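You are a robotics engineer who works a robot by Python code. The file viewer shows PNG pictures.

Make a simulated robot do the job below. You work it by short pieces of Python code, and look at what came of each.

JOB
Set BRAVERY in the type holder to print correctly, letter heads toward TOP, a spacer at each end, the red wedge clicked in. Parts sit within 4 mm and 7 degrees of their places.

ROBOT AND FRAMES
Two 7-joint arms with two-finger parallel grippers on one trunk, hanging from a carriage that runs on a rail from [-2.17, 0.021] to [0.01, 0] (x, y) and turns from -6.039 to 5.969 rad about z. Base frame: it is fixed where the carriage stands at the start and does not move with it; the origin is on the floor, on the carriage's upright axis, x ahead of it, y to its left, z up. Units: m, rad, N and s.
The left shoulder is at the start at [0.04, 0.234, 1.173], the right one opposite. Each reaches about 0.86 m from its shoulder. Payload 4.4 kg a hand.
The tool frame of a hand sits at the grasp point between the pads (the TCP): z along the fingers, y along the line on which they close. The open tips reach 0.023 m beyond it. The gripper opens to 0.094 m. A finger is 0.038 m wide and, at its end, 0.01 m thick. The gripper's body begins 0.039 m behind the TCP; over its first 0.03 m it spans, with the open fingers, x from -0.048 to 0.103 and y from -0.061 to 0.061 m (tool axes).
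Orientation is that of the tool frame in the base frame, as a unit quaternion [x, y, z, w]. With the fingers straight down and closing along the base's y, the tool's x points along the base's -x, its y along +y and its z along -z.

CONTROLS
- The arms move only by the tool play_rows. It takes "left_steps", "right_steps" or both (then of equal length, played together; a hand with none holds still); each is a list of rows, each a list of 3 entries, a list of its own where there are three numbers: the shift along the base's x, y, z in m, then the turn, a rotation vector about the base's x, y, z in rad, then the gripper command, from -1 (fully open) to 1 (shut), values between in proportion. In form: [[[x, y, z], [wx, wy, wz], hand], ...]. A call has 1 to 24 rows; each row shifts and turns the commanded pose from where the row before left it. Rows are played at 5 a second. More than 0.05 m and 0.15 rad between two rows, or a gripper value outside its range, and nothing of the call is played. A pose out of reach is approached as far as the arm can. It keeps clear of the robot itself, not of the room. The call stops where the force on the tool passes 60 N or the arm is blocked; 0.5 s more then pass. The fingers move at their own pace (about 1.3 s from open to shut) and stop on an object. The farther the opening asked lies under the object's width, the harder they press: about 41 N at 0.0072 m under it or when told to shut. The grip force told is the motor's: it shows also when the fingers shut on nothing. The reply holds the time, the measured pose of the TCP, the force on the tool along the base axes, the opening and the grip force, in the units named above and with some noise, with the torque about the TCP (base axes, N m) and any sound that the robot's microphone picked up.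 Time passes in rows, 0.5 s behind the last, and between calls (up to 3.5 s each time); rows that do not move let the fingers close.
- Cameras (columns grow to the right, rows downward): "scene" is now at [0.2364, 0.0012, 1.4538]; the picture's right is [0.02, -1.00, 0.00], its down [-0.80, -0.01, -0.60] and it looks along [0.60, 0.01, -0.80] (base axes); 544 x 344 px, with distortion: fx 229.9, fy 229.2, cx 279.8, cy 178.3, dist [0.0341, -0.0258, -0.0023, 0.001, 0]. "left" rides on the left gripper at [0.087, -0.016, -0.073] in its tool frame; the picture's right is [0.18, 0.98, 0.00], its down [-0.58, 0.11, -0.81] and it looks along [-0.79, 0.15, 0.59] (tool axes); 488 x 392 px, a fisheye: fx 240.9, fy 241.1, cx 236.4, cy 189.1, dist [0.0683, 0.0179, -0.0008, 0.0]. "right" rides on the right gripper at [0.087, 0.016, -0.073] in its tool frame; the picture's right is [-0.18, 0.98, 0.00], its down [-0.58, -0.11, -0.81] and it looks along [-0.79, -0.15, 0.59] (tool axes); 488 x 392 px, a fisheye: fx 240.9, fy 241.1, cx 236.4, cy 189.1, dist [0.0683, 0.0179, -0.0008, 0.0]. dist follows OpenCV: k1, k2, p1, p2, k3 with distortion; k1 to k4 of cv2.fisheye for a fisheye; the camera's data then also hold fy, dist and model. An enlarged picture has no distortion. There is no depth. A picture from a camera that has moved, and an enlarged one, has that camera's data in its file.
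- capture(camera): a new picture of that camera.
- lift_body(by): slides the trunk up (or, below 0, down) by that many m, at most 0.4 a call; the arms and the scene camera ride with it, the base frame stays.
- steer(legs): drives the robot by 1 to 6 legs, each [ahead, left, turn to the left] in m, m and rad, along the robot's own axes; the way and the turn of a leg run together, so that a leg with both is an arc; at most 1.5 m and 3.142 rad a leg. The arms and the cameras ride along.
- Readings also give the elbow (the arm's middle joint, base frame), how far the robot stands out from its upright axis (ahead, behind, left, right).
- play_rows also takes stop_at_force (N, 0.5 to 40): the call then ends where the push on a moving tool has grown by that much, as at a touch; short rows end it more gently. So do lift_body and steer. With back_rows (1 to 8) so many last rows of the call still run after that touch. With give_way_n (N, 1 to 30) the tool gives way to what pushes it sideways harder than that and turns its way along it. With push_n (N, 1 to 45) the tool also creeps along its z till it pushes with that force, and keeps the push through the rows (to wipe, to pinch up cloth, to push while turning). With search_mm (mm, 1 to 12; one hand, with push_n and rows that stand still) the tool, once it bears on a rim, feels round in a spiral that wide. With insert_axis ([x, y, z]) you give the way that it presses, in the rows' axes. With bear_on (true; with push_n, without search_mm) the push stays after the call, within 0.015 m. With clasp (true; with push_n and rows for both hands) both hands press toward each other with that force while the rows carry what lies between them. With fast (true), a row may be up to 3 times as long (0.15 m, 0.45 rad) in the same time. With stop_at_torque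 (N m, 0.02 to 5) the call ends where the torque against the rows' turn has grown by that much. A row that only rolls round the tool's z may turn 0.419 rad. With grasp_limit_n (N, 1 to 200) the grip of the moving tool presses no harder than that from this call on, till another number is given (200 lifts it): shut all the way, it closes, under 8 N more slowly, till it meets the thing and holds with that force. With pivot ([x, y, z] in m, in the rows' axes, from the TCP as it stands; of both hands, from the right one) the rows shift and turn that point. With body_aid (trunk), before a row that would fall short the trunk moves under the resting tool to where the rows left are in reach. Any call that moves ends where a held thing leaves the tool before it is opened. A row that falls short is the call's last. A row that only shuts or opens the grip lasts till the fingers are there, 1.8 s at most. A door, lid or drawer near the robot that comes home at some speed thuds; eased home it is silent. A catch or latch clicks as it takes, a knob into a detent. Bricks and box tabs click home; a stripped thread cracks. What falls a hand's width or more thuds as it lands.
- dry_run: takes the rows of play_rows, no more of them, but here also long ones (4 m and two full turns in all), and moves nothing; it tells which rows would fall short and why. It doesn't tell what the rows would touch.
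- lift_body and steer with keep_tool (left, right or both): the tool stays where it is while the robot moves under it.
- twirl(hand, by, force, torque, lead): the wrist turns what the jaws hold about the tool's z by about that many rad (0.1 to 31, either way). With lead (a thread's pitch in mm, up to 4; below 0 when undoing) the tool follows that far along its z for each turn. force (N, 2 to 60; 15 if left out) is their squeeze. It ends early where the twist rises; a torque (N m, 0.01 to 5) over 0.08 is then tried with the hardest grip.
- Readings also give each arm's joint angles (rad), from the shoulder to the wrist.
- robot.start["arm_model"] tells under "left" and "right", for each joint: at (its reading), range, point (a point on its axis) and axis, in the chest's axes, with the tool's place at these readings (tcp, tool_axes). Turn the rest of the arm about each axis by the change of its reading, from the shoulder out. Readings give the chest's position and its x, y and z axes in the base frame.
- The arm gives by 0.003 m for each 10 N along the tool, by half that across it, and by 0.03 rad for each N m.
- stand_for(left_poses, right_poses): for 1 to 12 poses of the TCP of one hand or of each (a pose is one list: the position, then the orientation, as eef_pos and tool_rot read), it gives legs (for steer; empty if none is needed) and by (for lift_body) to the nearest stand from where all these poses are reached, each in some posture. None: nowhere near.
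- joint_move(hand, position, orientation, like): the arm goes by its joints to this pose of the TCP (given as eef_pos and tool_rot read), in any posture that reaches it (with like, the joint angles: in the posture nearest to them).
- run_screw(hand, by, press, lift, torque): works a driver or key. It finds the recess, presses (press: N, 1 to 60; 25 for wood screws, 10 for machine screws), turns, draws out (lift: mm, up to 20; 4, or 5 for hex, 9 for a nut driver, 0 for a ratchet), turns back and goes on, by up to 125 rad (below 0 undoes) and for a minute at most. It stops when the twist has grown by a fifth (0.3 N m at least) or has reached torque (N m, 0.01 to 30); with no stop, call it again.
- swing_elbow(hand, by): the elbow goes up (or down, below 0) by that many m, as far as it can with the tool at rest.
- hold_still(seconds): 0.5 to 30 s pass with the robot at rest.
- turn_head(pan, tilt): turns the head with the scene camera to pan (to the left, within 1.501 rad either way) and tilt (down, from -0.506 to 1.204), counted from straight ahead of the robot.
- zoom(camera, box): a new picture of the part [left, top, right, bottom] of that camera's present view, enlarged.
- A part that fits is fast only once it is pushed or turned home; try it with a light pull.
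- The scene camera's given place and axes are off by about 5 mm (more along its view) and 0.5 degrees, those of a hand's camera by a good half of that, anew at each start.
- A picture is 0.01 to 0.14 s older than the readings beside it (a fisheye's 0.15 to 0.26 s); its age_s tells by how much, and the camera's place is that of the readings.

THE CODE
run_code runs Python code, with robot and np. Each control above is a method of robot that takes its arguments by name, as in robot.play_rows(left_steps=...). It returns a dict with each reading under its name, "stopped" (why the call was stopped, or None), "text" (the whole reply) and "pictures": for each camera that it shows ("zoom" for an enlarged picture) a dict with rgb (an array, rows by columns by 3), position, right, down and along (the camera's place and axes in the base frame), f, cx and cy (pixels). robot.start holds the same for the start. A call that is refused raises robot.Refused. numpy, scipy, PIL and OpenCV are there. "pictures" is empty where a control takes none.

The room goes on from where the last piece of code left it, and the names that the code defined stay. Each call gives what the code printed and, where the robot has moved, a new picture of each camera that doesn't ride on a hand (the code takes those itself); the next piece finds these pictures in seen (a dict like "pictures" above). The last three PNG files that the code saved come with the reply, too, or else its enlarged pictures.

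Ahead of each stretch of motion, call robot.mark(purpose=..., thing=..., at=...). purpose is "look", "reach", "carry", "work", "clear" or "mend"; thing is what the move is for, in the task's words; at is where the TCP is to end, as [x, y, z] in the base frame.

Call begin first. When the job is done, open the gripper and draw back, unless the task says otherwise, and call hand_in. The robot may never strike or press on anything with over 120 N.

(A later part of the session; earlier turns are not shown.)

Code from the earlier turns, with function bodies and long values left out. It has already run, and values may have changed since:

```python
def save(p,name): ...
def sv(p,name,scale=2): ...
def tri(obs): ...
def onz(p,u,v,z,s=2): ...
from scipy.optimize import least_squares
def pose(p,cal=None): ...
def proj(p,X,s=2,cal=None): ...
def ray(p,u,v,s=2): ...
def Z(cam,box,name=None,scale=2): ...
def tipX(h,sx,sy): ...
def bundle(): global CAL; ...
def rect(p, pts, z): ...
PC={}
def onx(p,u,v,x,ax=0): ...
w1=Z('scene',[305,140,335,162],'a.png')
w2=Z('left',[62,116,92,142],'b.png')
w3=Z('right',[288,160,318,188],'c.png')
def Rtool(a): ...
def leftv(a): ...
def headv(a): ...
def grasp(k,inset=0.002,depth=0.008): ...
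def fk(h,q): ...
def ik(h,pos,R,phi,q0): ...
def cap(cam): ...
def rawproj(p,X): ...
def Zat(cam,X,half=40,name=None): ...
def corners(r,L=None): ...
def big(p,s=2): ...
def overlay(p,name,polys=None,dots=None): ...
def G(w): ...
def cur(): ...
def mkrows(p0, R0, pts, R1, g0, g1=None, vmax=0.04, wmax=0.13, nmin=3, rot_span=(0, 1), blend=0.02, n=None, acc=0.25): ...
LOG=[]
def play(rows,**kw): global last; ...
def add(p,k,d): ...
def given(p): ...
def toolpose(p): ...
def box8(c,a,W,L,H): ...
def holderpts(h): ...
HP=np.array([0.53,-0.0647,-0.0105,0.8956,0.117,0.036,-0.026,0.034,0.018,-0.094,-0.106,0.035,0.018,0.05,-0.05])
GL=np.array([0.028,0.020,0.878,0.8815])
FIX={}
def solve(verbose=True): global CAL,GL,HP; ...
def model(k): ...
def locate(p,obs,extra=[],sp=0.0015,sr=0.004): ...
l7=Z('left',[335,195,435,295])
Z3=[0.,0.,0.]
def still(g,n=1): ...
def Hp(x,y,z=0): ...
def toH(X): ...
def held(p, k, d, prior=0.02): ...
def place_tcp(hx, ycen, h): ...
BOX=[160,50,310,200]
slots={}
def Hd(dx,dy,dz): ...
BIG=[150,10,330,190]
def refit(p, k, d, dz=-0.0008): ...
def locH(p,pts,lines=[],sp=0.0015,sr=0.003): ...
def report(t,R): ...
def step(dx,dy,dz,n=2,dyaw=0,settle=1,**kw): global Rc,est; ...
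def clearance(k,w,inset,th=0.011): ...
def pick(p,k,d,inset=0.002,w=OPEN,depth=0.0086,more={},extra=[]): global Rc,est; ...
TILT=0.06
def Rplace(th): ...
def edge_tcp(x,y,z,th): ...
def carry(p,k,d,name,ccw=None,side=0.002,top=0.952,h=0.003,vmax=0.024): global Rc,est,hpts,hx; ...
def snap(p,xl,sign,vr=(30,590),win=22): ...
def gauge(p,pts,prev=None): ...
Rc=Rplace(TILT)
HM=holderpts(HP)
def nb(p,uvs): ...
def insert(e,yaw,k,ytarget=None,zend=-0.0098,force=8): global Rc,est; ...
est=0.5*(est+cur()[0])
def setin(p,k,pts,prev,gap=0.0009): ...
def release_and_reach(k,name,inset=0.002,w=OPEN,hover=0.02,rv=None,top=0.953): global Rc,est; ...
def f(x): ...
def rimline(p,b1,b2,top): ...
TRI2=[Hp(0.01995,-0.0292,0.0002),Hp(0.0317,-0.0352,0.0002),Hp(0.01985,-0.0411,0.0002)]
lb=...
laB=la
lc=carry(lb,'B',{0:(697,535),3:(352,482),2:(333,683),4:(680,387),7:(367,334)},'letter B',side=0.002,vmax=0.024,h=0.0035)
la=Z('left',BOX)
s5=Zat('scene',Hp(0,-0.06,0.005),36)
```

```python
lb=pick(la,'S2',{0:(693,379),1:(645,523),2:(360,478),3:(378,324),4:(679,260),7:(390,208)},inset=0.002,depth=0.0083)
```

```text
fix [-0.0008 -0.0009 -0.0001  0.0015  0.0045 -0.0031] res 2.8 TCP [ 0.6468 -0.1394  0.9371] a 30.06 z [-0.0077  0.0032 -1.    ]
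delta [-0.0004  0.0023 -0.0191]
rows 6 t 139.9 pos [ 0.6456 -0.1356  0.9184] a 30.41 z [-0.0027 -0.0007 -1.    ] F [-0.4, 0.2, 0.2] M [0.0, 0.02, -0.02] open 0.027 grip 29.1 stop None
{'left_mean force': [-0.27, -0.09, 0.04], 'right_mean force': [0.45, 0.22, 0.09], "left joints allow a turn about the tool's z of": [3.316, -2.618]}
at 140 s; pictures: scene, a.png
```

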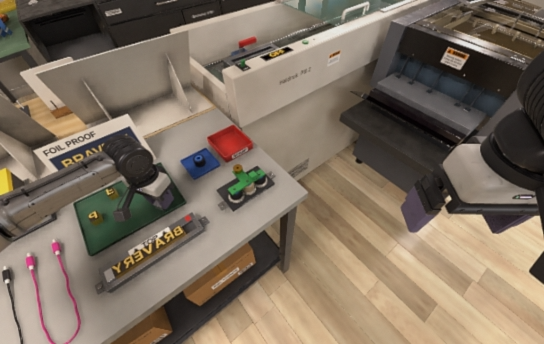

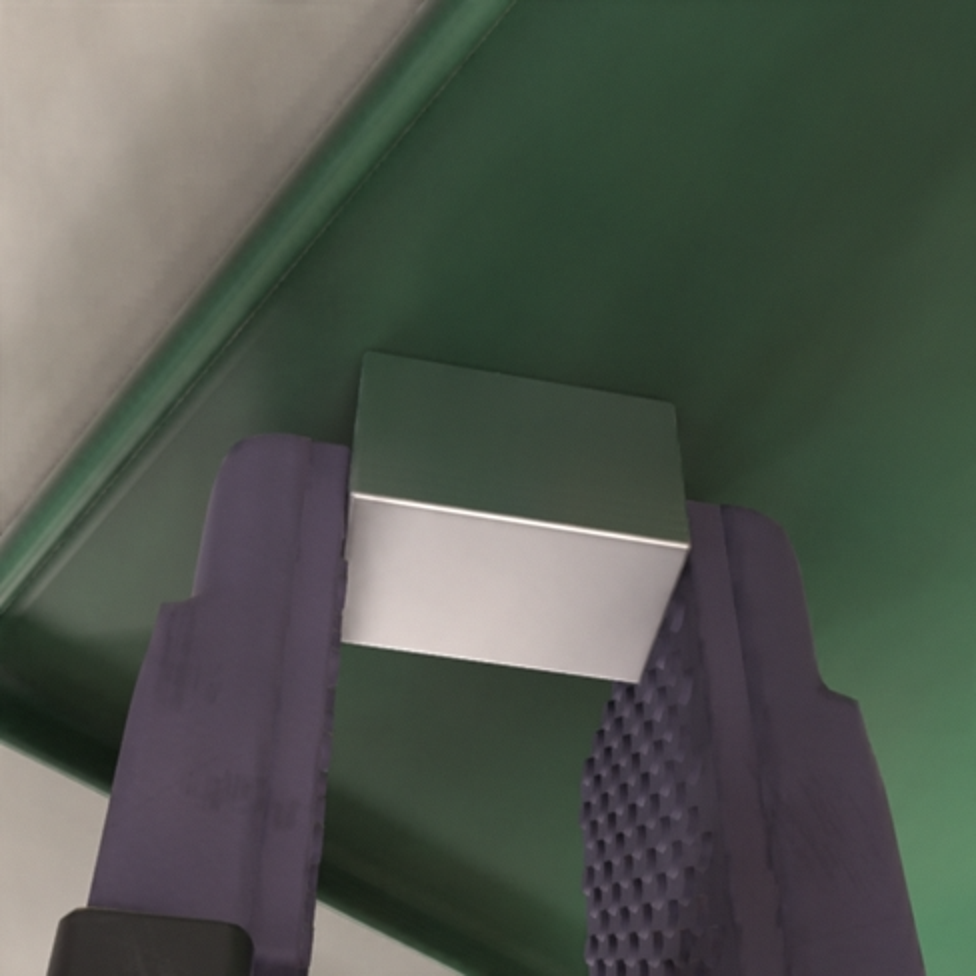

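```python
lc=carry(lb,'S2',{0:(690,546),1:(639,684),3:(351,495),2:(339,641),4:(675,404),7:(365,351)},'second spacer',side=0.001,vmax=0.017,h=0.0035)
```

```text
held S2 [ 0.0115  0.0003  0.0156 -0.001  -0.002  -0.0027] res 3.9
turn [ 0.0154 -0.0587 -0.5404]
rows 18 t 143.6 pos [ 0.5271 -0.162   0.9388] a -0.49 z [ 0.0565 -0.0031 -0.9984] F [-0.6, -1.0, -0.4] M [-0.02, -0.03, 0.0] open 0.027 grip 29.2 stop None
{'left_mean force': [0.15, -0.17, 0.09], 'right_mean force': [-0.02, -0.1, -0.44], "left joints allow a turn about the tool's z of": [3.142, -2.793]}
aim [ 0.5262 -0.1634  0.9368]
at 144 s; pictures: scene, a.png
```

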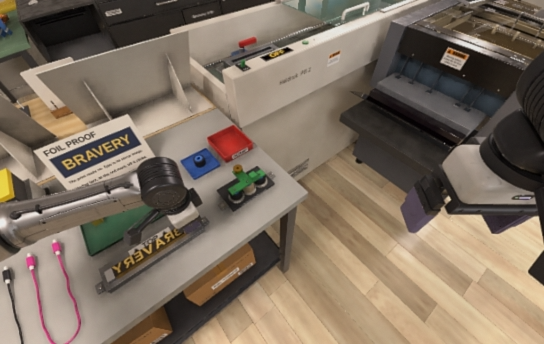

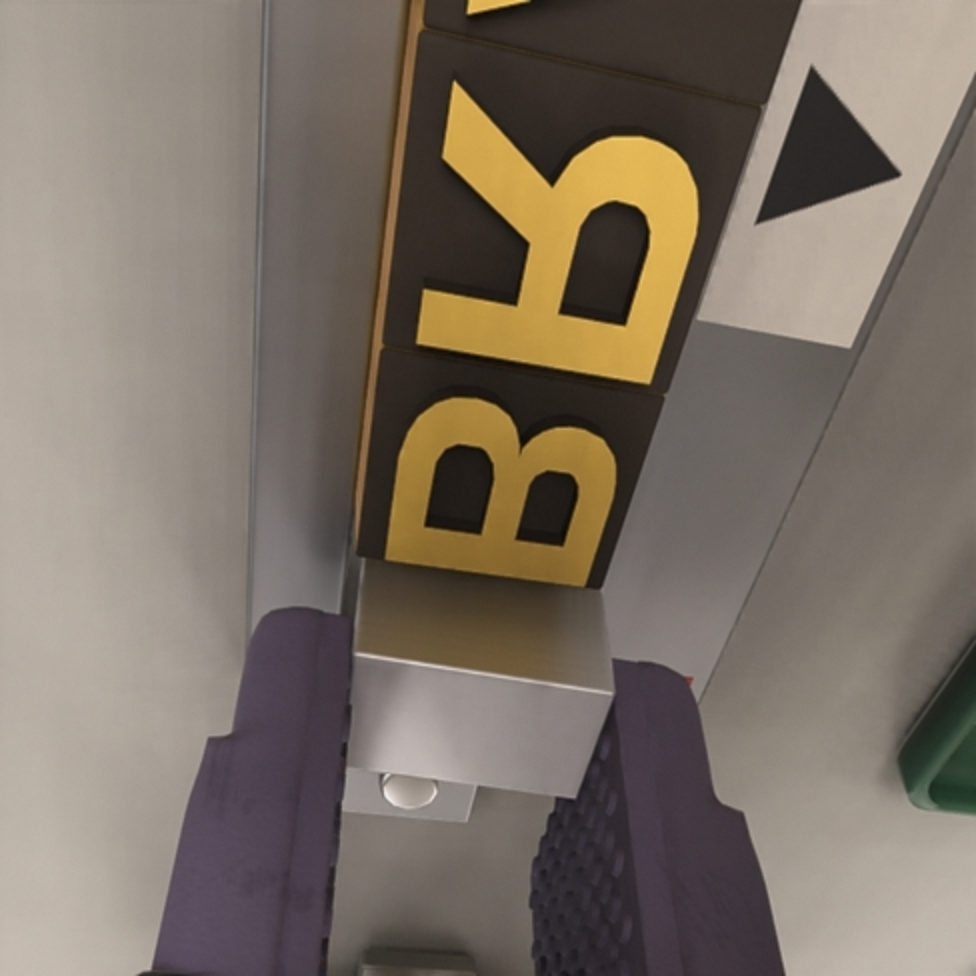

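```python
slots['S2']=-0.0845
lf=setin(lc,'S2',list(zip(TRI2,[(811,64),(903,175),(754,225)]))+[(HM[9],(851,348)),(HM[10],(697,319)),(HM[4],(694,678))],[(357,555),(600,589)],gap=0.0006)
```

```text
[[[266.0, 36.0], [256.0, 311.0], [246.0, 587.0]], [[967.0, 123.0], [850.0, 380.0], [732.0, 636.0]]]
fix [-0.0011  0.0008 -0.0011  0.001   0.0012 -0.0017] TCP [ 0.5262 -0.162   0.9373] z [ 0.0572 -0.0022 -0.9984] 
res [[2.0, 1.0], [-1.0, -0.0], [2.0, -3.0], [-0.0, 1.0], [1.0, 1.0], [-0.0, 3.0]] [ 1.1  0.1 -1.4 -0.1  0.6  1.7]
foot centre [  1.0352 -85.2714   4.7562] yaw 0.35 x of corners [ 14.7627  14.8551 -12.6923 -12.7847] top centre [ -0.1418 -85.2037  24.9188]
near edge by picture [-12.7385 -85.3559   5.1524] by readings [-11.8856 -85.3833   5.2776]
target -0.08353045660643688 -0.0845
rows 14 t 146.6 pos [ 0.5272 -0.1604  0.9232] a -0.97 z [-0.0014 -0.0014 -1.    ] F [0.6, -0.1, 2.7] M [0.03, 0.03, 0.04] open 0.027 grip 29.7 stop None
{'left_mean force': [-0.15, 0.14, 2.26], 'right_mean force': [-0.07, 0.38, 0.4], "left joints allow a turn about the tool's z of": [3.142, -2.793]}
seat reading z expected 0.9231
at 147 s; pictures: scene, a.png
```

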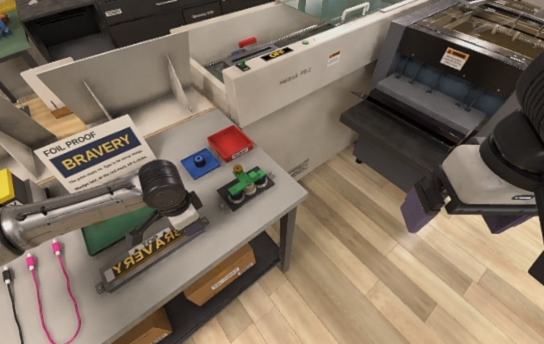

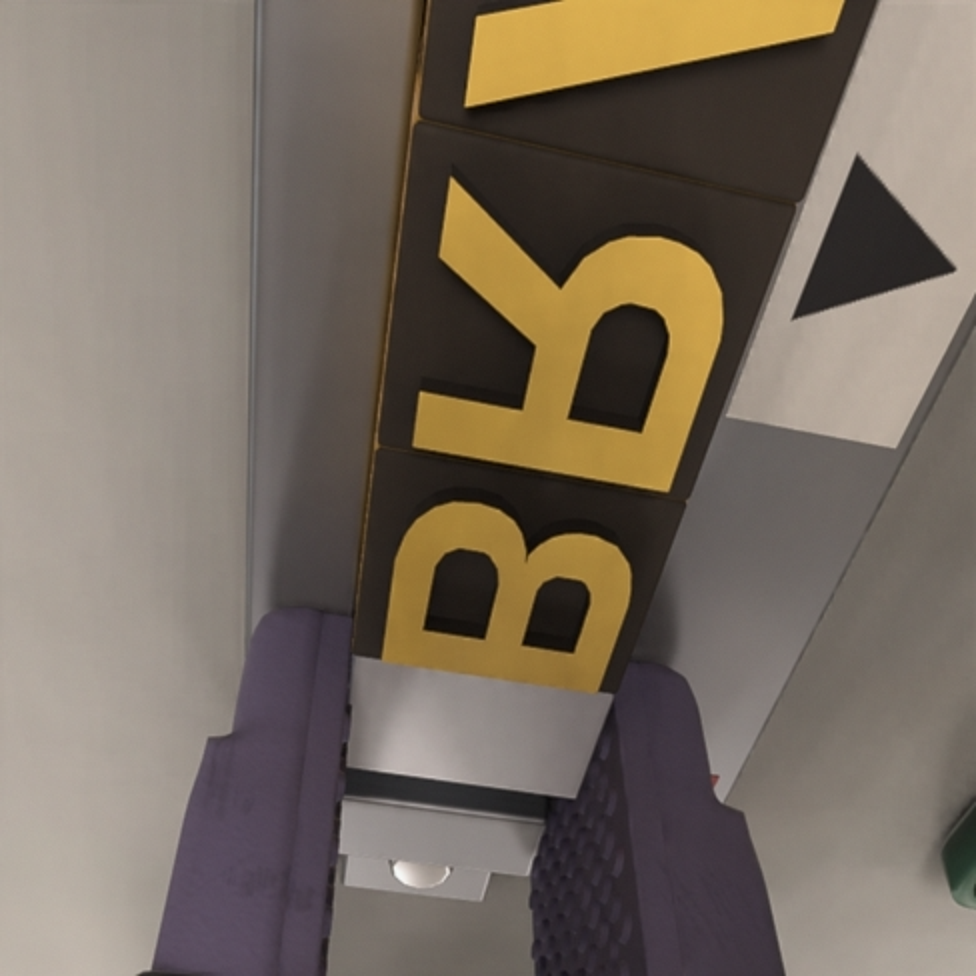

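```python
PC['S2'].update(c=Hp(0,-0.0832,0.010),a=HP[2])
release_and_reach('W',('second spacer','red wedge'),inset=0.0005,w=0.042)
la=Z('left',BOX); overlay(la,'a.png')
s5=Zat('scene',Hp(0,-0.085,0.005),28); overlay(s5,'b.png',[],np.concatenate([model(k)[:4] for k in ('S2',)]+[HM]))
```

```text
rows 1 t 147.4 pos [ 0.5266 -0.1594  0.9212] a -0.97 z [-0.0014 -0.0014 -1.    ] F [-0.2, -1.2, 0.4] M [0.0, -0.04, 0.02] open 0.042 grip 0.0 stop None
{'left_mean force': [-0.39, -0.05, 1.23], 'right_mean force': [-0.11, 0.18, -0.12], "left joints allow a turn about the tool's z of": [3.142, -2.793]}
rows 20 t 151.5 pos [ 0.768  -0.1438  0.9369] a -38.82 z [-0.0009 -0.0027 -1.    ] F [0.3, 0.9, -0.2] M [0.01, 0.03, 0.0] open 0.042 grip 0.0 stop None
{'left_mean force': [0.17, -0.13, 0.29], 'right_mean force': [0.15, -0.34, -0.03], "left joints allow a turn about the tool's z of": [1.571, -4.189]}
aim [ 0.7661 -0.1443  0.9382]
at 152 s; pictures: scene, a.png, b.png
```

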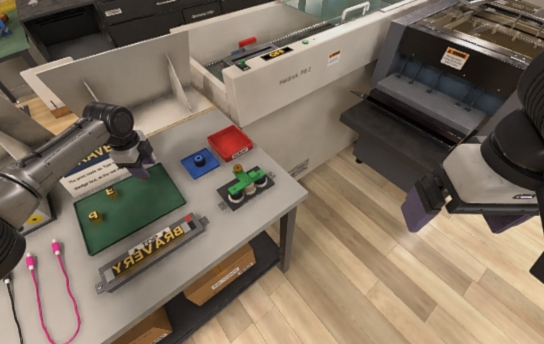

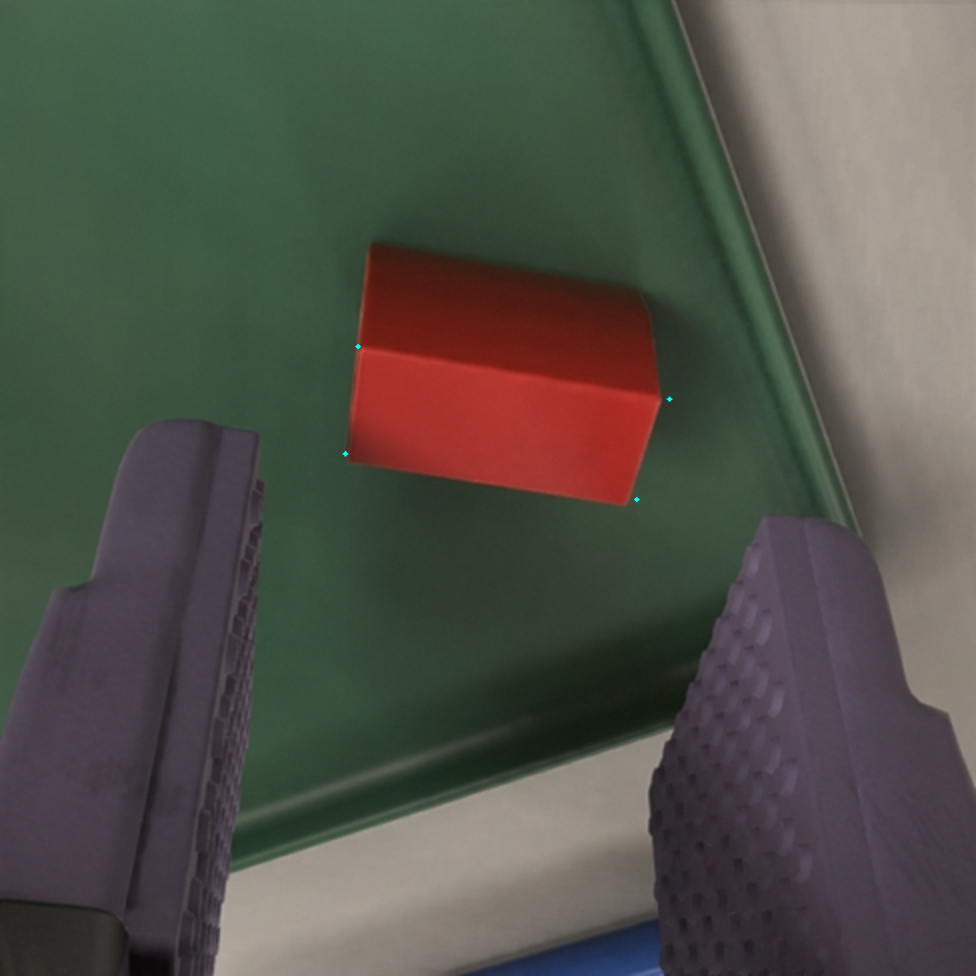

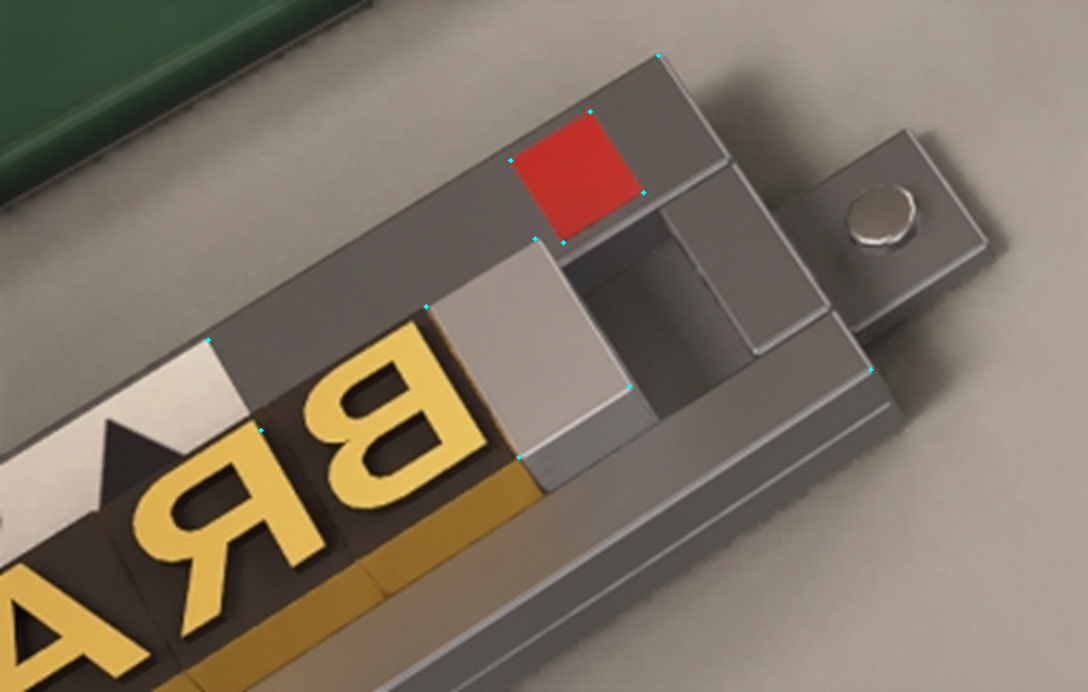

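```python
dW={0:(661,398),1:(627,506),2:(347,461),3:(360,347)}
obsW=[(la,dW),(laB,{3:(526,683),2:(449,734),1:(598,843)}),(w1,{0:(553,231),1:(639,279),2:(508,411),3:(420,362)}),(w2,{0:(441,622),1:(340,569),2:(413,460),3:(513,516)}),(w3,{0:(444,595),1:(387,572),2:(498,477),3:(556,501)}),(l7,{0:(640,612),2:(482,613),3:(535,598)})]
w1['fix']=FIX['s0']; w2['fix']=FIX['l0']; w3['fix']=FIX['r0']
def f(x):
    la['fix']=x[6:]; M=box8(x[:3],x[3],x[4],x[5],0.02)
    return np.concatenate([(proj(p,M[list(d)])-np.array(list(d.values()))).ravel()/(1.2 if p is la else 2.5) for p,d in obsW]+[(x[6:9]-[-0.0006,-0.0005,-0.0005])/0.0008,x[9:]/0.003])
s=least_squares(f,list(PC['W']['c'])+[PC['W']['a'],0.0115,0.027]+[0]*6,x_scale=0.001,loss='soft_l1'); f(s.x)
print(s.x,np.degrees(s.x[3]),'height',s.x[2]-GL[3]); print(s.fun.round(1))
t,R=toolpose(la); print(t,cur()[0])
sv(cap('left'),'a.png')
s6=Z('scene',[70,100,190,190],'b.png')
```

```text
[ 0.775  -0.1335  0.9033 -0.6778  0.0118  0.0269  0.0003 -0.0004 -0.0007  0.0005 -0.0011  0.    ] -38.83315654507555 height 0.0202551401802753
[ 0.3  0.4 -0.2 -0.5 -0.5  0.1  0.3 -0.  -0.1  0.4 -0.4  0.1 -0.3  0.6 -1.  -0.  -0.7 -0.3 -0.7 -0.1 -0.4 -0.   0.5 -1.   0.9 -1.2 -0.4 -1.5  0.4 -1.2 -1.3
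 -0.1 -1.3  0.6 -0.8  0.4 -0.8 -0.1  0.3  0.7  0.9  1.   2.4  0.3  1.1  0.1 -0.2  0.2 -0.4  0. ]
[ 0.7665 -0.1451  0.9378] [ 0.768  -0.1438  0.9369]
at 152 s; pictures: a.png, b.png
```

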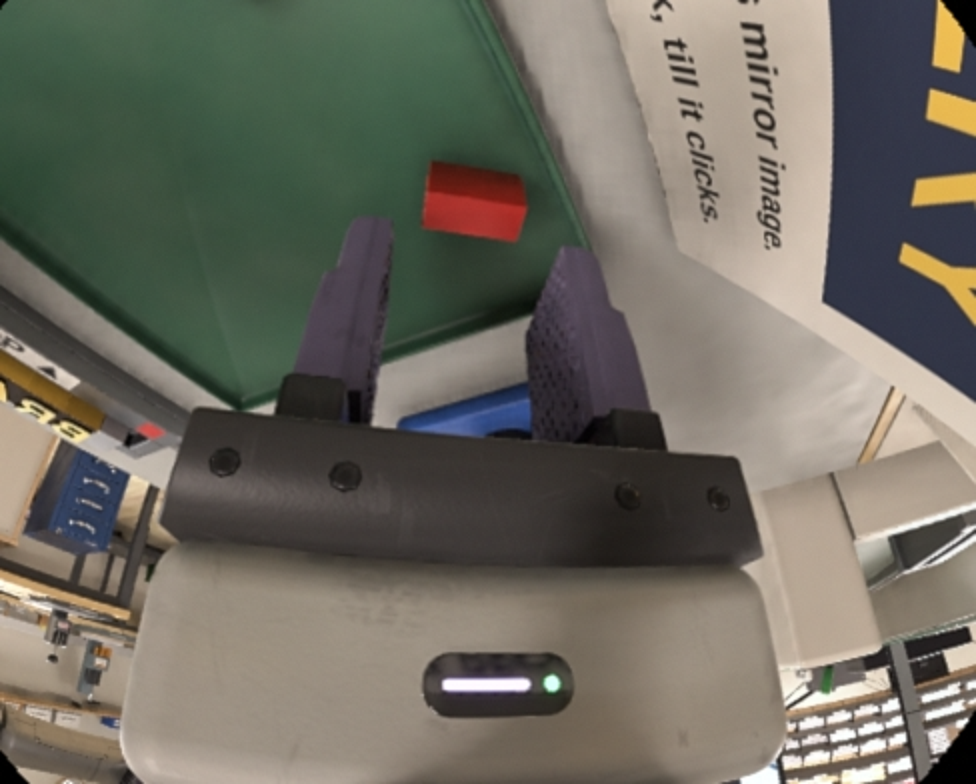

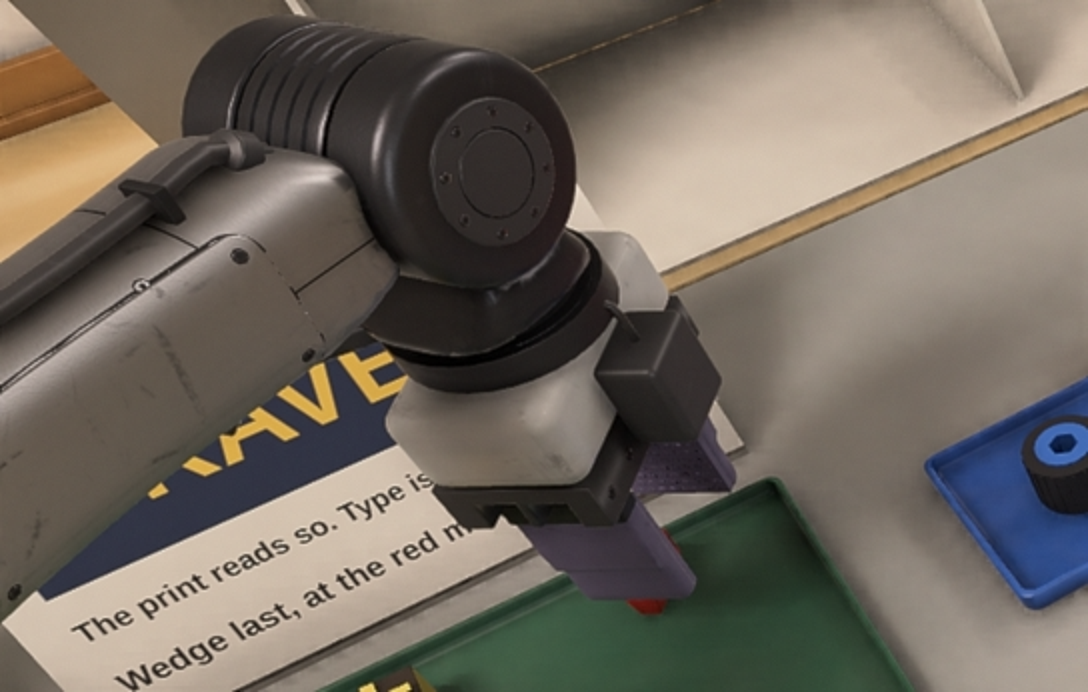

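```python
PC['W'].update(c=s.x[:3].copy(),a=s.x[3],W=s.x[4])
g=grasp('W',0.0004,0.007); dl=g-t; print(dl)
rows=mkrows(est,Rc,[est+dl*[1,1,0.35],est+dl],Rc,G(0.042),vmax=0.007,blend=0.004)+still(G(0.042),1)+still(1,1)
play(rows,grasp_limit_n=40); est=0.5*(est+dl+g)
lb=Z('left',BOX,'a.png')
```

```text
[ 0.0001  0.001  -0.0185]
rows 6 t 153.3 pos [ 0.7664 -0.1437  0.9195] a -38.82 z [-0.0009 -0.0027 -1.    ] F [0.0, 0.3, -0.3] M [0.01, -0.01, -0.01] open 0.0258 grip 41.4 stop None
{'left_mean force': [-0.02, 0.18, 0.19], 'right_mean force': [0.08, 0.2, 0.26], "left joints allow a turn about the tool's z of": [1.571, -4.189]}
at 153 s; pictures: scene, a.png
```

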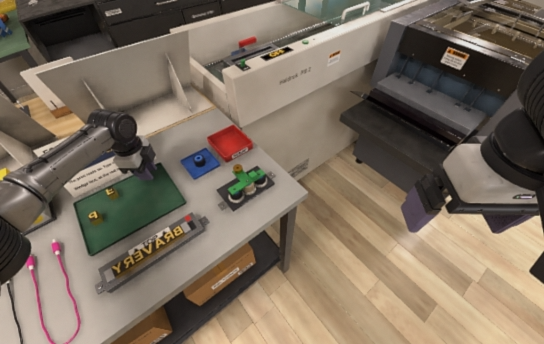

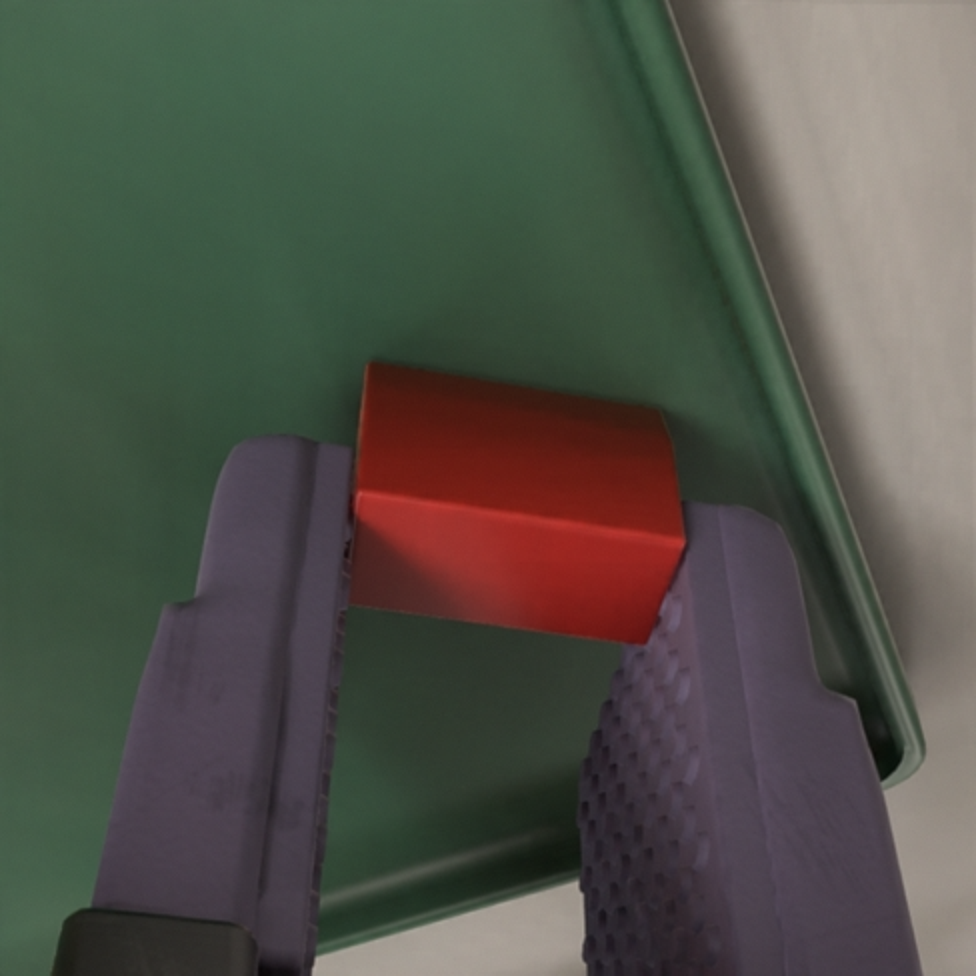

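```python
GL[0]=0.0269
slots['W']=-0.0992
lc=carry(lb,'W',{0:(686,540),1:(647,644),3:(358,490),2:(349,604)},'red wedge',side=0.0,vmax=0.024,h=0.0035)
```

```text
held W [ 0.013   0.0005  0.017   0.0012 -0.0004 -0.0033] res 2.8
turn [-0.0206 -0.0575  0.6613]
rows 20 t 157.4 pos [ 0.5245 -0.1777  0.9385] a -0.97 z [ 0.0622  0.0023 -0.9981] F [0.6, -0.2, -0.6] M [0.0, -0.04, 0.02] open 0.0258 grip 41.0 stop None
{'left_mean force': [-0.01, -0.19, -0.42], 'right_mean force': [-0.09, 0.31, 0.17], "left joints allow a turn about the tool's z of": [3.142, -2.793]}
aim [ 0.5254 -0.1774  0.9382]
at 157 s; pictures: scene, a.png
```

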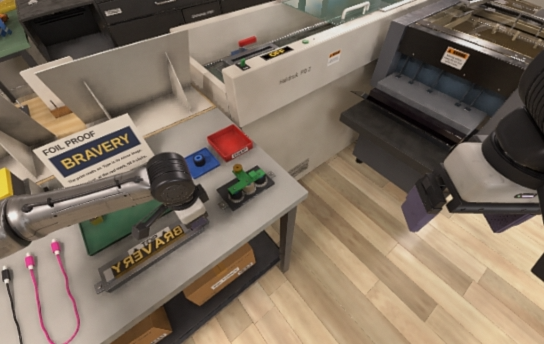

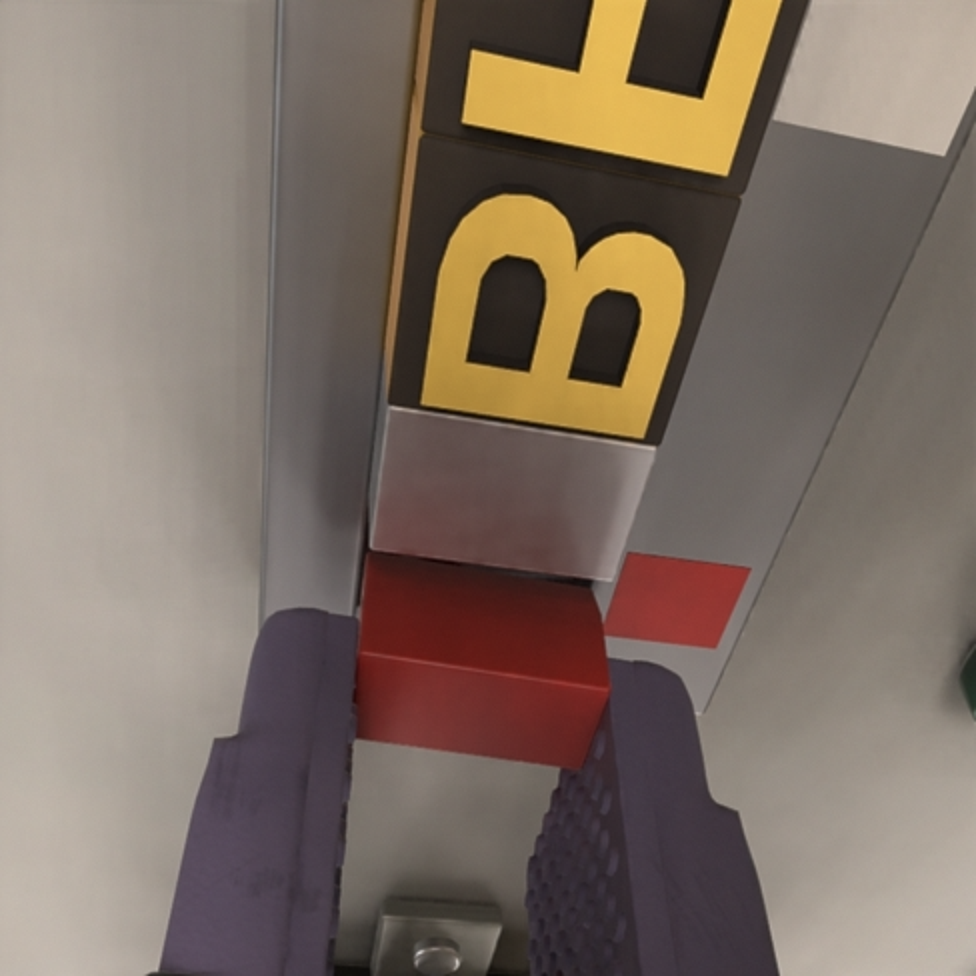

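```python
hx,hpts=held(lc,'W',{0:(609,689),1:(578,770),3:(360,651),2:(353,738)},0.003)
e,yaw=gauge(lc,[(HM[9],(945,156)),(HM[10],(773,120)),(HM[4],(751,568)),(HM[5],(716,648)),(HM[7],(628,553)),(HM[0],(701,715))],[(369,549),(612,582)])
print(nb(lc,[(369,549),(612,582)]))
```

```text
held W [ 0.012   0.0006  0.0181  0.0004 -0.0007 -0.0012] res 2.4
[[[280.0, 35.0], [269.0, 312.0], [259.0, 588.0]], [[967.0, 152.0], [847.0, 395.0], [728.0, 639.0]]]
fix [-0.001  -0.0007 -0.0001 -0.0028  0.0001  0.0032] TCP [ 0.5242 -0.1784  0.9382] z [ 0.0627 -0.0019 -0.998 ] 
res [[-1.0, 0.0], [2.0, -1.0], [-0.0, 1.0], [-1.0, 0.0], [-2.0, -1.0], [-1.0, 0.0]] [ 0.5 -0.1 -1.   5.4 -0.4 -8.6]
foot centre [  -0.0595 -101.2185    3.2801] yaw -0.07 x of corners [ 13.3722  13.3566 -13.4911 -13.4755] top centre [  -1.3184 -101.1832   23.4379]
near edge by picture [ -13.4833 -101.202     3.6417] by readings [ -13.2388 -100.2773    2.5821]
neighbour [array([-14.2589, -91.6654,   9.5   ]), array([ 13.6103, -91.7927,   9.5   ])]
-0.09121776368206197
at 157 s; pictures: none, as the robot has not moved
```

```python
hx,hpts=held(lb,'W',{0:(686,540),1:(647,644),3:(358,490),2:(349,604)},0.003)
lc.pop('fix')
t,R=locH(lc,[(HM[9],(945,156)),(HM[10],(773,120)),(HM[4],(751,568)),(HM[5],(716,648)),(HM[7],(628,553)),(HM[0],(701,715))],[(-0.0261,snap(lc,-0.0261,-1))])
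b,yaw=report(t,R); e=toH(R.apply((hpts[6]+hpts[7])/2)+t); e[2]=0.0037; e[1]-=0.0004; print(e)
yt=-0.0992
W=[(e[0],e[1],e[2],1),(-0.0131,(e[1]+yt)/2,0.002,1),(-0.0131,yt,0.0003,1),(-0.0134,yt,-0.001,0.9),(-0.0137,yt,-0.002,0.6),(-0.0136,yt,-0.003,0.3),(-0.0135,yt,-0.004,0)]
W+=[(-0.0135,yt,-0.004-0.001*i,0) for i in range(1,7)]
T=np.array([edge_tcp(x,y,z,TILT*q) for x,y,z,q in W])
rows=[[[float(v) for v in T[i+1]-T[i]],[float(v) for v in -(W[i+1][3]-W[i][3])*TILT*leftv(HP[2])],1.] for i in range(len(W)-1)]
r=play(rows+still(1,3),stop_at_force=8); print(r['text'].split('head pan')[1])
lf=Z('left',BIG,'a.png')
```

```text
held W [ 0.013   0.0005  0.017   0.0012 -0.0004 -0.0033] res 2.8
fix [-0.0009 -0.0007 -0.     -0.0012  0.      0.0012] TCP [ 0.5242 -0.1784  0.9382] z [ 0.0627 -0.0004 -0.998 ] 
res [[-1.0, 0.0], [1.0, -1.0], [-0.0, 1.0], [-0.0, 0.0], [-1.0, -0.0], [0.0, 0.0]] [ 0.8 -0.2 -1.6]
foot centre [  -0.261  -100.1651    4.3025] yaw -0.06 x of corners [ 13.1701  13.157  -13.692  -13.679 ] top centre [  -1.5036 -100.168    24.4613]
[-0.0137 -0.1006  0.0037]
rows 15 t 160.6 pos [ 0.5295 -0.1756  0.924 ] a -0.81 z [-0.0043 -0.0014 -1.    ] F [-1.2, -1.5, 2.2] M [-0.02, 0.02, 0.03] open 0.0258 grip 41.0 stop None
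{'left_mean force': [-0.95, -1.98, 2.4], 'right_mean force': [-0.13, -0.03, 0.15], "left joints allow a turn about the tool's z of": [3.142, -2.793]}
, tilt: [0.016, 0.922]
at 161 s; pictures: scene, a.png
```

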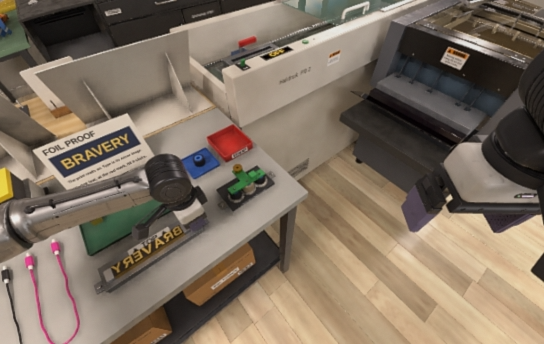

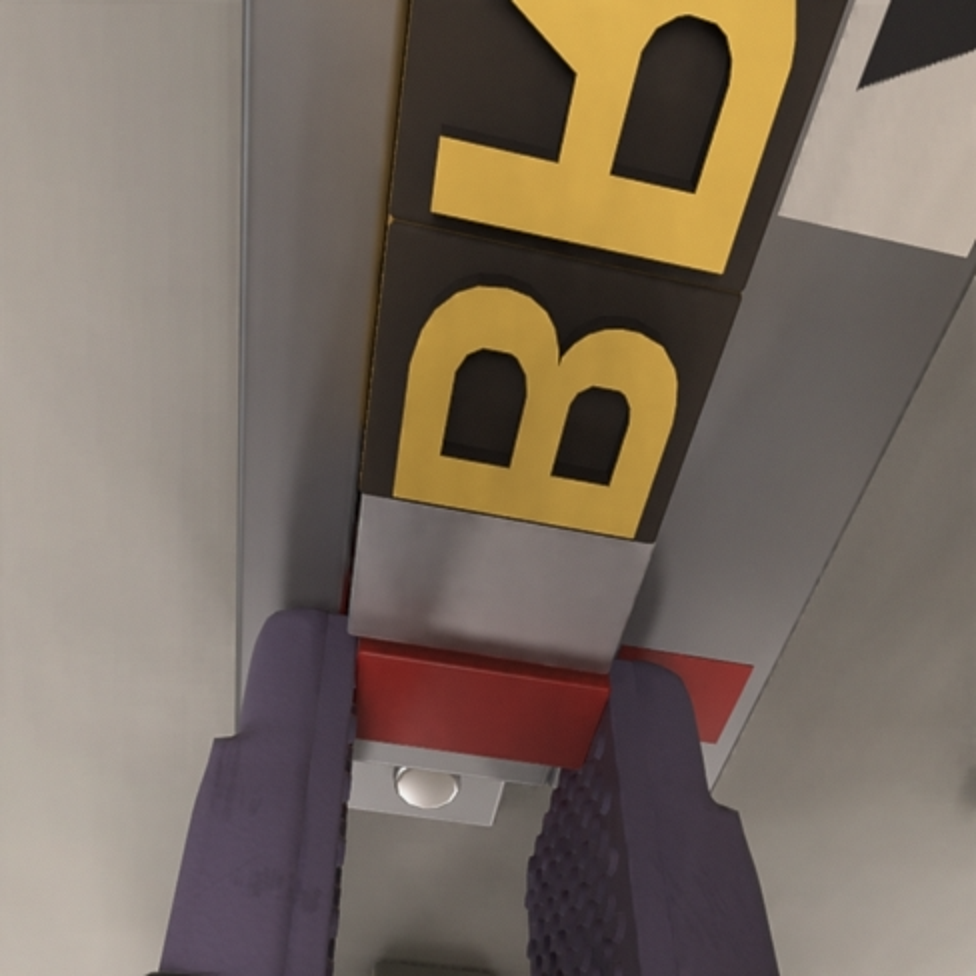

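```python
robot.mark(purpose='work',thing='red wedge',at=[float(v) for v in cur()[0]-[0,0,0.001]])
r=play([[[0.,0.,-0.0007],Z3,1.] for _ in range(8)]+still(1,3),stop_at_force=22); print(r['text'].split('head pan')[1])
lf2=Z('left',BIG,'a.png')
```

```text
rows 11 t 163.0 pos [ 0.5279 -0.1773  0.9227] a -0.97 z [ 0.  0. -1.] F [-0.6, 0.7, 11.5] M [0.18, 0.01, 0.04] open 0.0258 grip 41.1 stop None
{'left_mean force': [-0.87, -0.43, 11.61], 'right_mean force': [0.08, 0.1, 0.09], "left joints allow a turn about the tool's z of": [3.142, -2.793]}
, tilt: [0.016, 0.922]
at 163 s; pictures: scene, a.png
```

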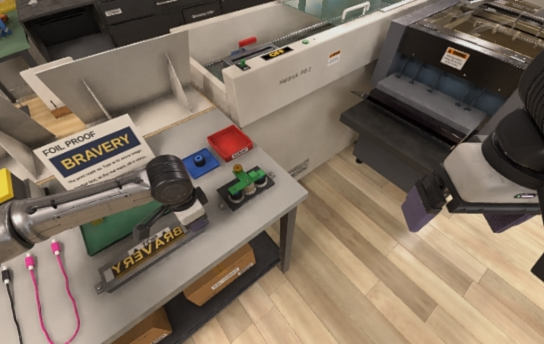

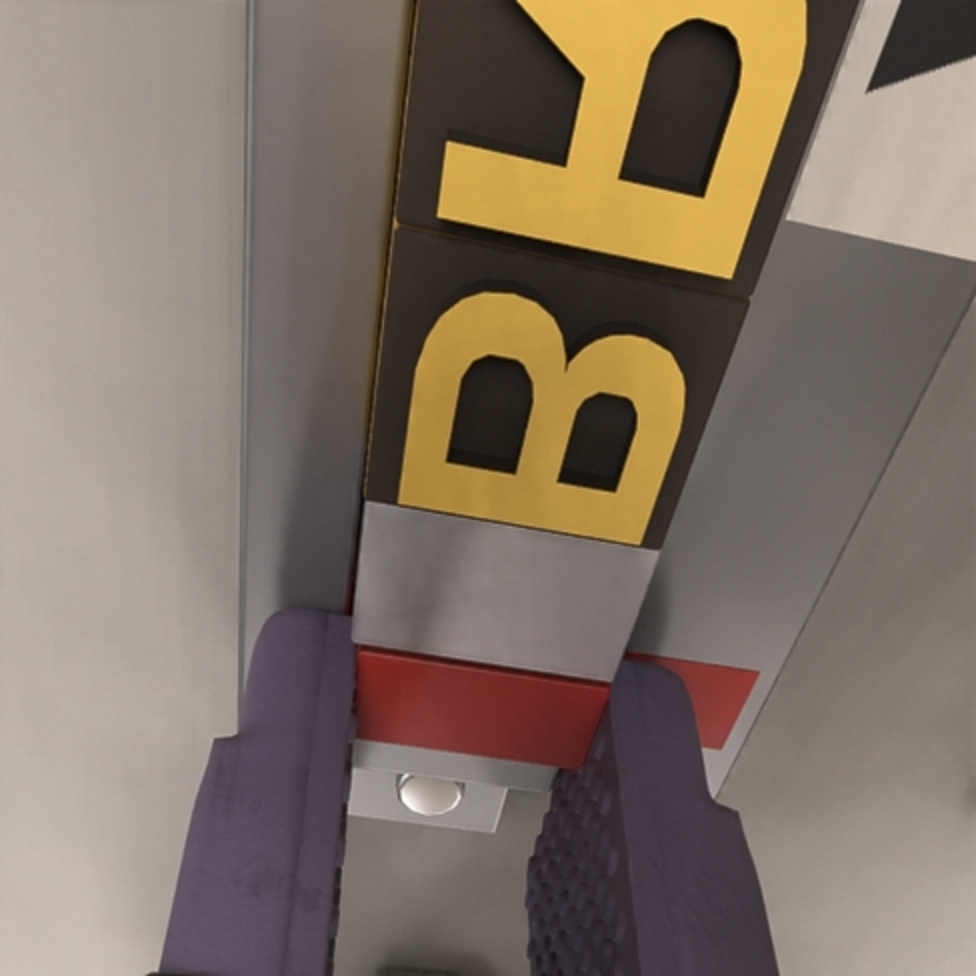

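```python
print([ (r['clock'],[l for l in r['text'].split('\n') if any(w in l.lower() for w in ('click','sound','heard','thud','micro'))]) for r in LOG if any(w in r['text'].lower() for w in ('click','sound','heard','thud','micro'))])
for p,pts in ((lf,[(HM[9],(968,257)),(HM[10],(780,214)),(HM[4],(754,665)),(HM[5],(716,743)),(HM[7],(620,647)),(TRI2[2],(857,92))]),(lf2,[(HM[10],(788,219)),(HM[4],(760,672)),(HM[5],(722,750)),(HM[7],(626,654)),(TRI2[2],(865,94))])):
    p.pop('fix',None)
    t,R=locH(p,pts,[(-0.0261,snap(p,-0.0261,-1))]); report(t,R)
print(toH(onz(lf2,352,642,HP[3]+0.0103))*1e3)
s5=Zat('scene',Hp(0,-0.1,0.005),24,'a.png')
```

```text
[]
fix [-0.0008  0.0001 -0.0014 -0.0029 -0.0003 -0.001 ] TCP [ 0.5282 -0.176   0.924 ] z [ 0.0009 -0.0041 -1.    ] 
res [[-2.0, -0.0], [-1.0, 0.0], [-0.0, 3.0], [0.0, 1.0], [0.0, -0.0], [1.0, -7.0]] [-0.8 -0.4  0.1]
foot centre [  1.4752 -97.8194 -10.0502] yaw 0.03 x of corners [ 14.9219  14.9285 -11.9715 -11.9781] top centre [  1.4796 -97.7288  10.1466]
fix [-0.0004 -0.0001 -0.0009 -0.0016 -0.0008 -0.0016] TCP [ 0.5277 -0.1761  0.9227] z [ 0.0031 -0.0008 -1.    ] 
res [[-2.0, 0.0], [-0.0, 2.0], [-0.0, 1.0], [-1.0, -0.0], [0.0, -5.0]] [-0.6 -0.4 -0.2]
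foot centre [  1.0011 -97.8131 -11.3055] yaw -0.11 x of corners [ 14.4625  14.4395 -12.4604 -12.4374] top centre [  0.963  -97.7915   8.8915]
[-13.537  -89.9122  10.3   ]
at 163 s; pictures: a.png
```

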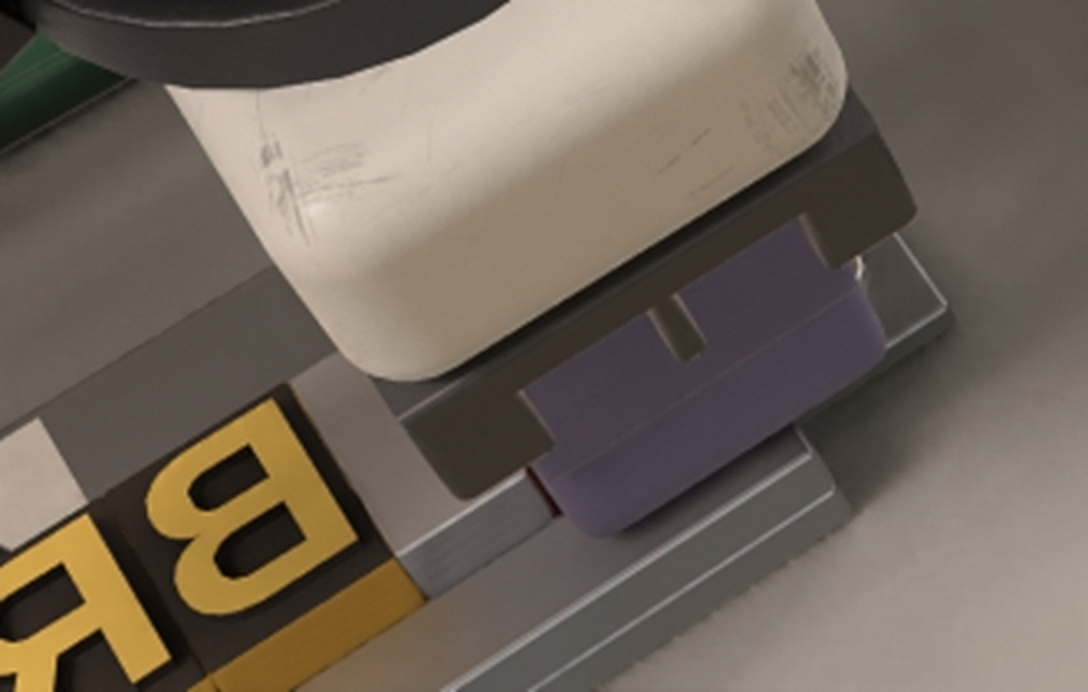

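```python
r=play([[Hd(-0.00006,-0.0001,-0.0008),Z3,1.] for _ in range(8)]+still(1,3),stop_at_force=16); print(r['text'].split('head pan')[1])
lf3=Z('left',BIG,'a.png')
```

```text
rows 11 t 165.4 pos [ 0.5271 -0.18    0.9234] a -0.81 z [-0.0028  0.0028 -1.    ] F [-5.2, 1.9, 24.9] M [0.34, 0.08, 0.07] open 0.0258 grip 41.1 stop None
{'left_mean force': [-5.34, 1.52, 24.9], 'right_mean force': [0.18, 0.02, 0.12], "left joints allow a turn about the tool's z of": [3.142, -2.793], 'heard': 'snap'}
, tilt: [0.016, 0.922]
heard: snap
at 165 s; pictures: scene, a.png
```

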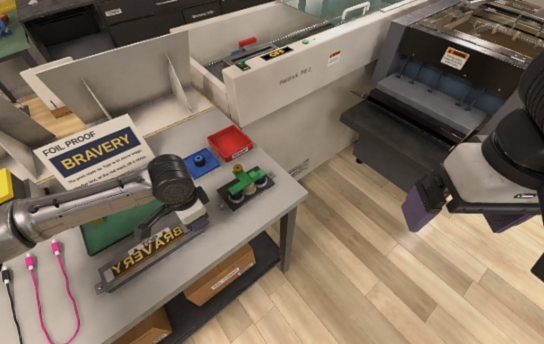

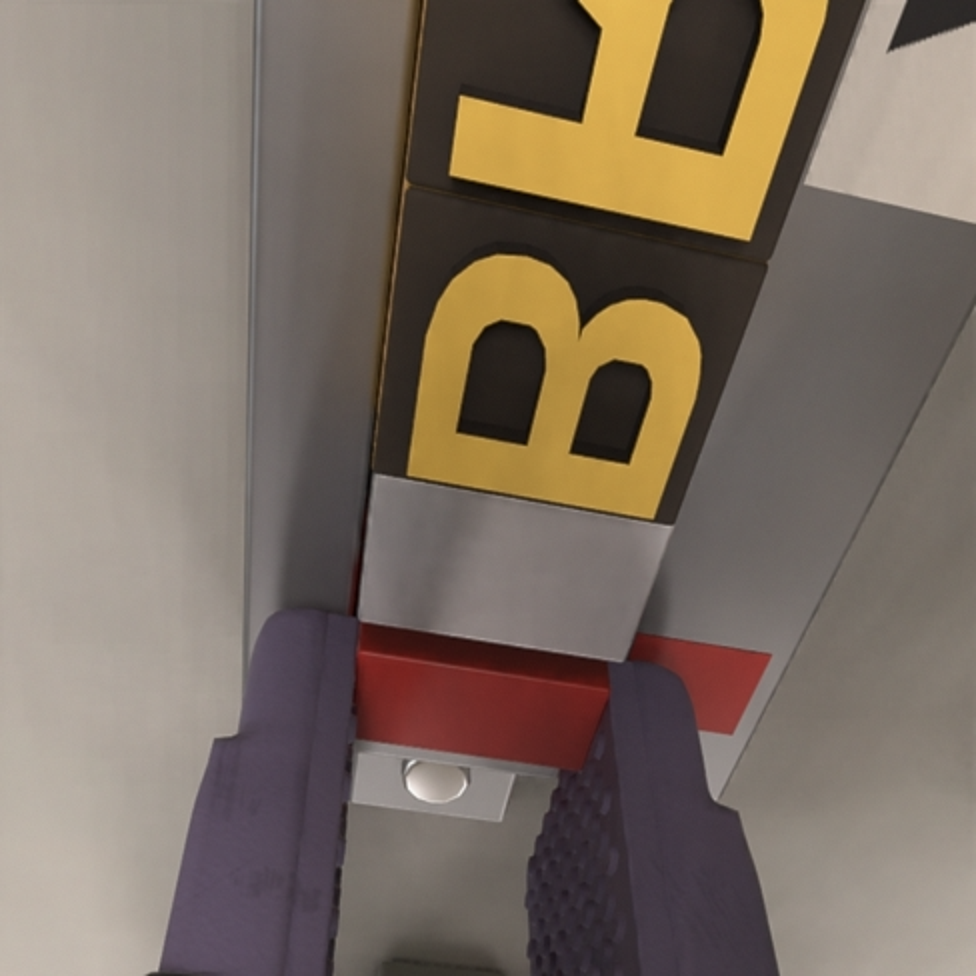

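```python
robot.mark(purpose='work',thing='red wedge',at=[float(v) for v in cur()[0]+[0,0,0.001]])
r=play([[Hd(-0.0002,-0.0003,0.002),Z3,1.] for _ in range(5)]+[[Hd(0,0,0.001),Z3,1.] for _ in range(4)]+still(1,4)); print(r['text'].split('head pan')[1])
lf4=Z('left',BIG,'a.png')
```

```text
rows 13 t 168.1 pos [ 0.527  -0.1798  0.9234] a -0.97 z [ 0.0014 -0.0014 -1.    ] F [4.7, -5.4, -7.5] M [-0.06, -0.02, -0.07] open 0.0258 grip 40.8 stop None
{'left_mean force': [5.1, -5.01, -7.62], 'right_mean force': [0.12, 0.26, -0.02], "left joints allow a turn about the tool's z of": [3.142, -2.793]}
, tilt: [0.016, 0.922]
at 168 s; pictures: scene, a.png
```

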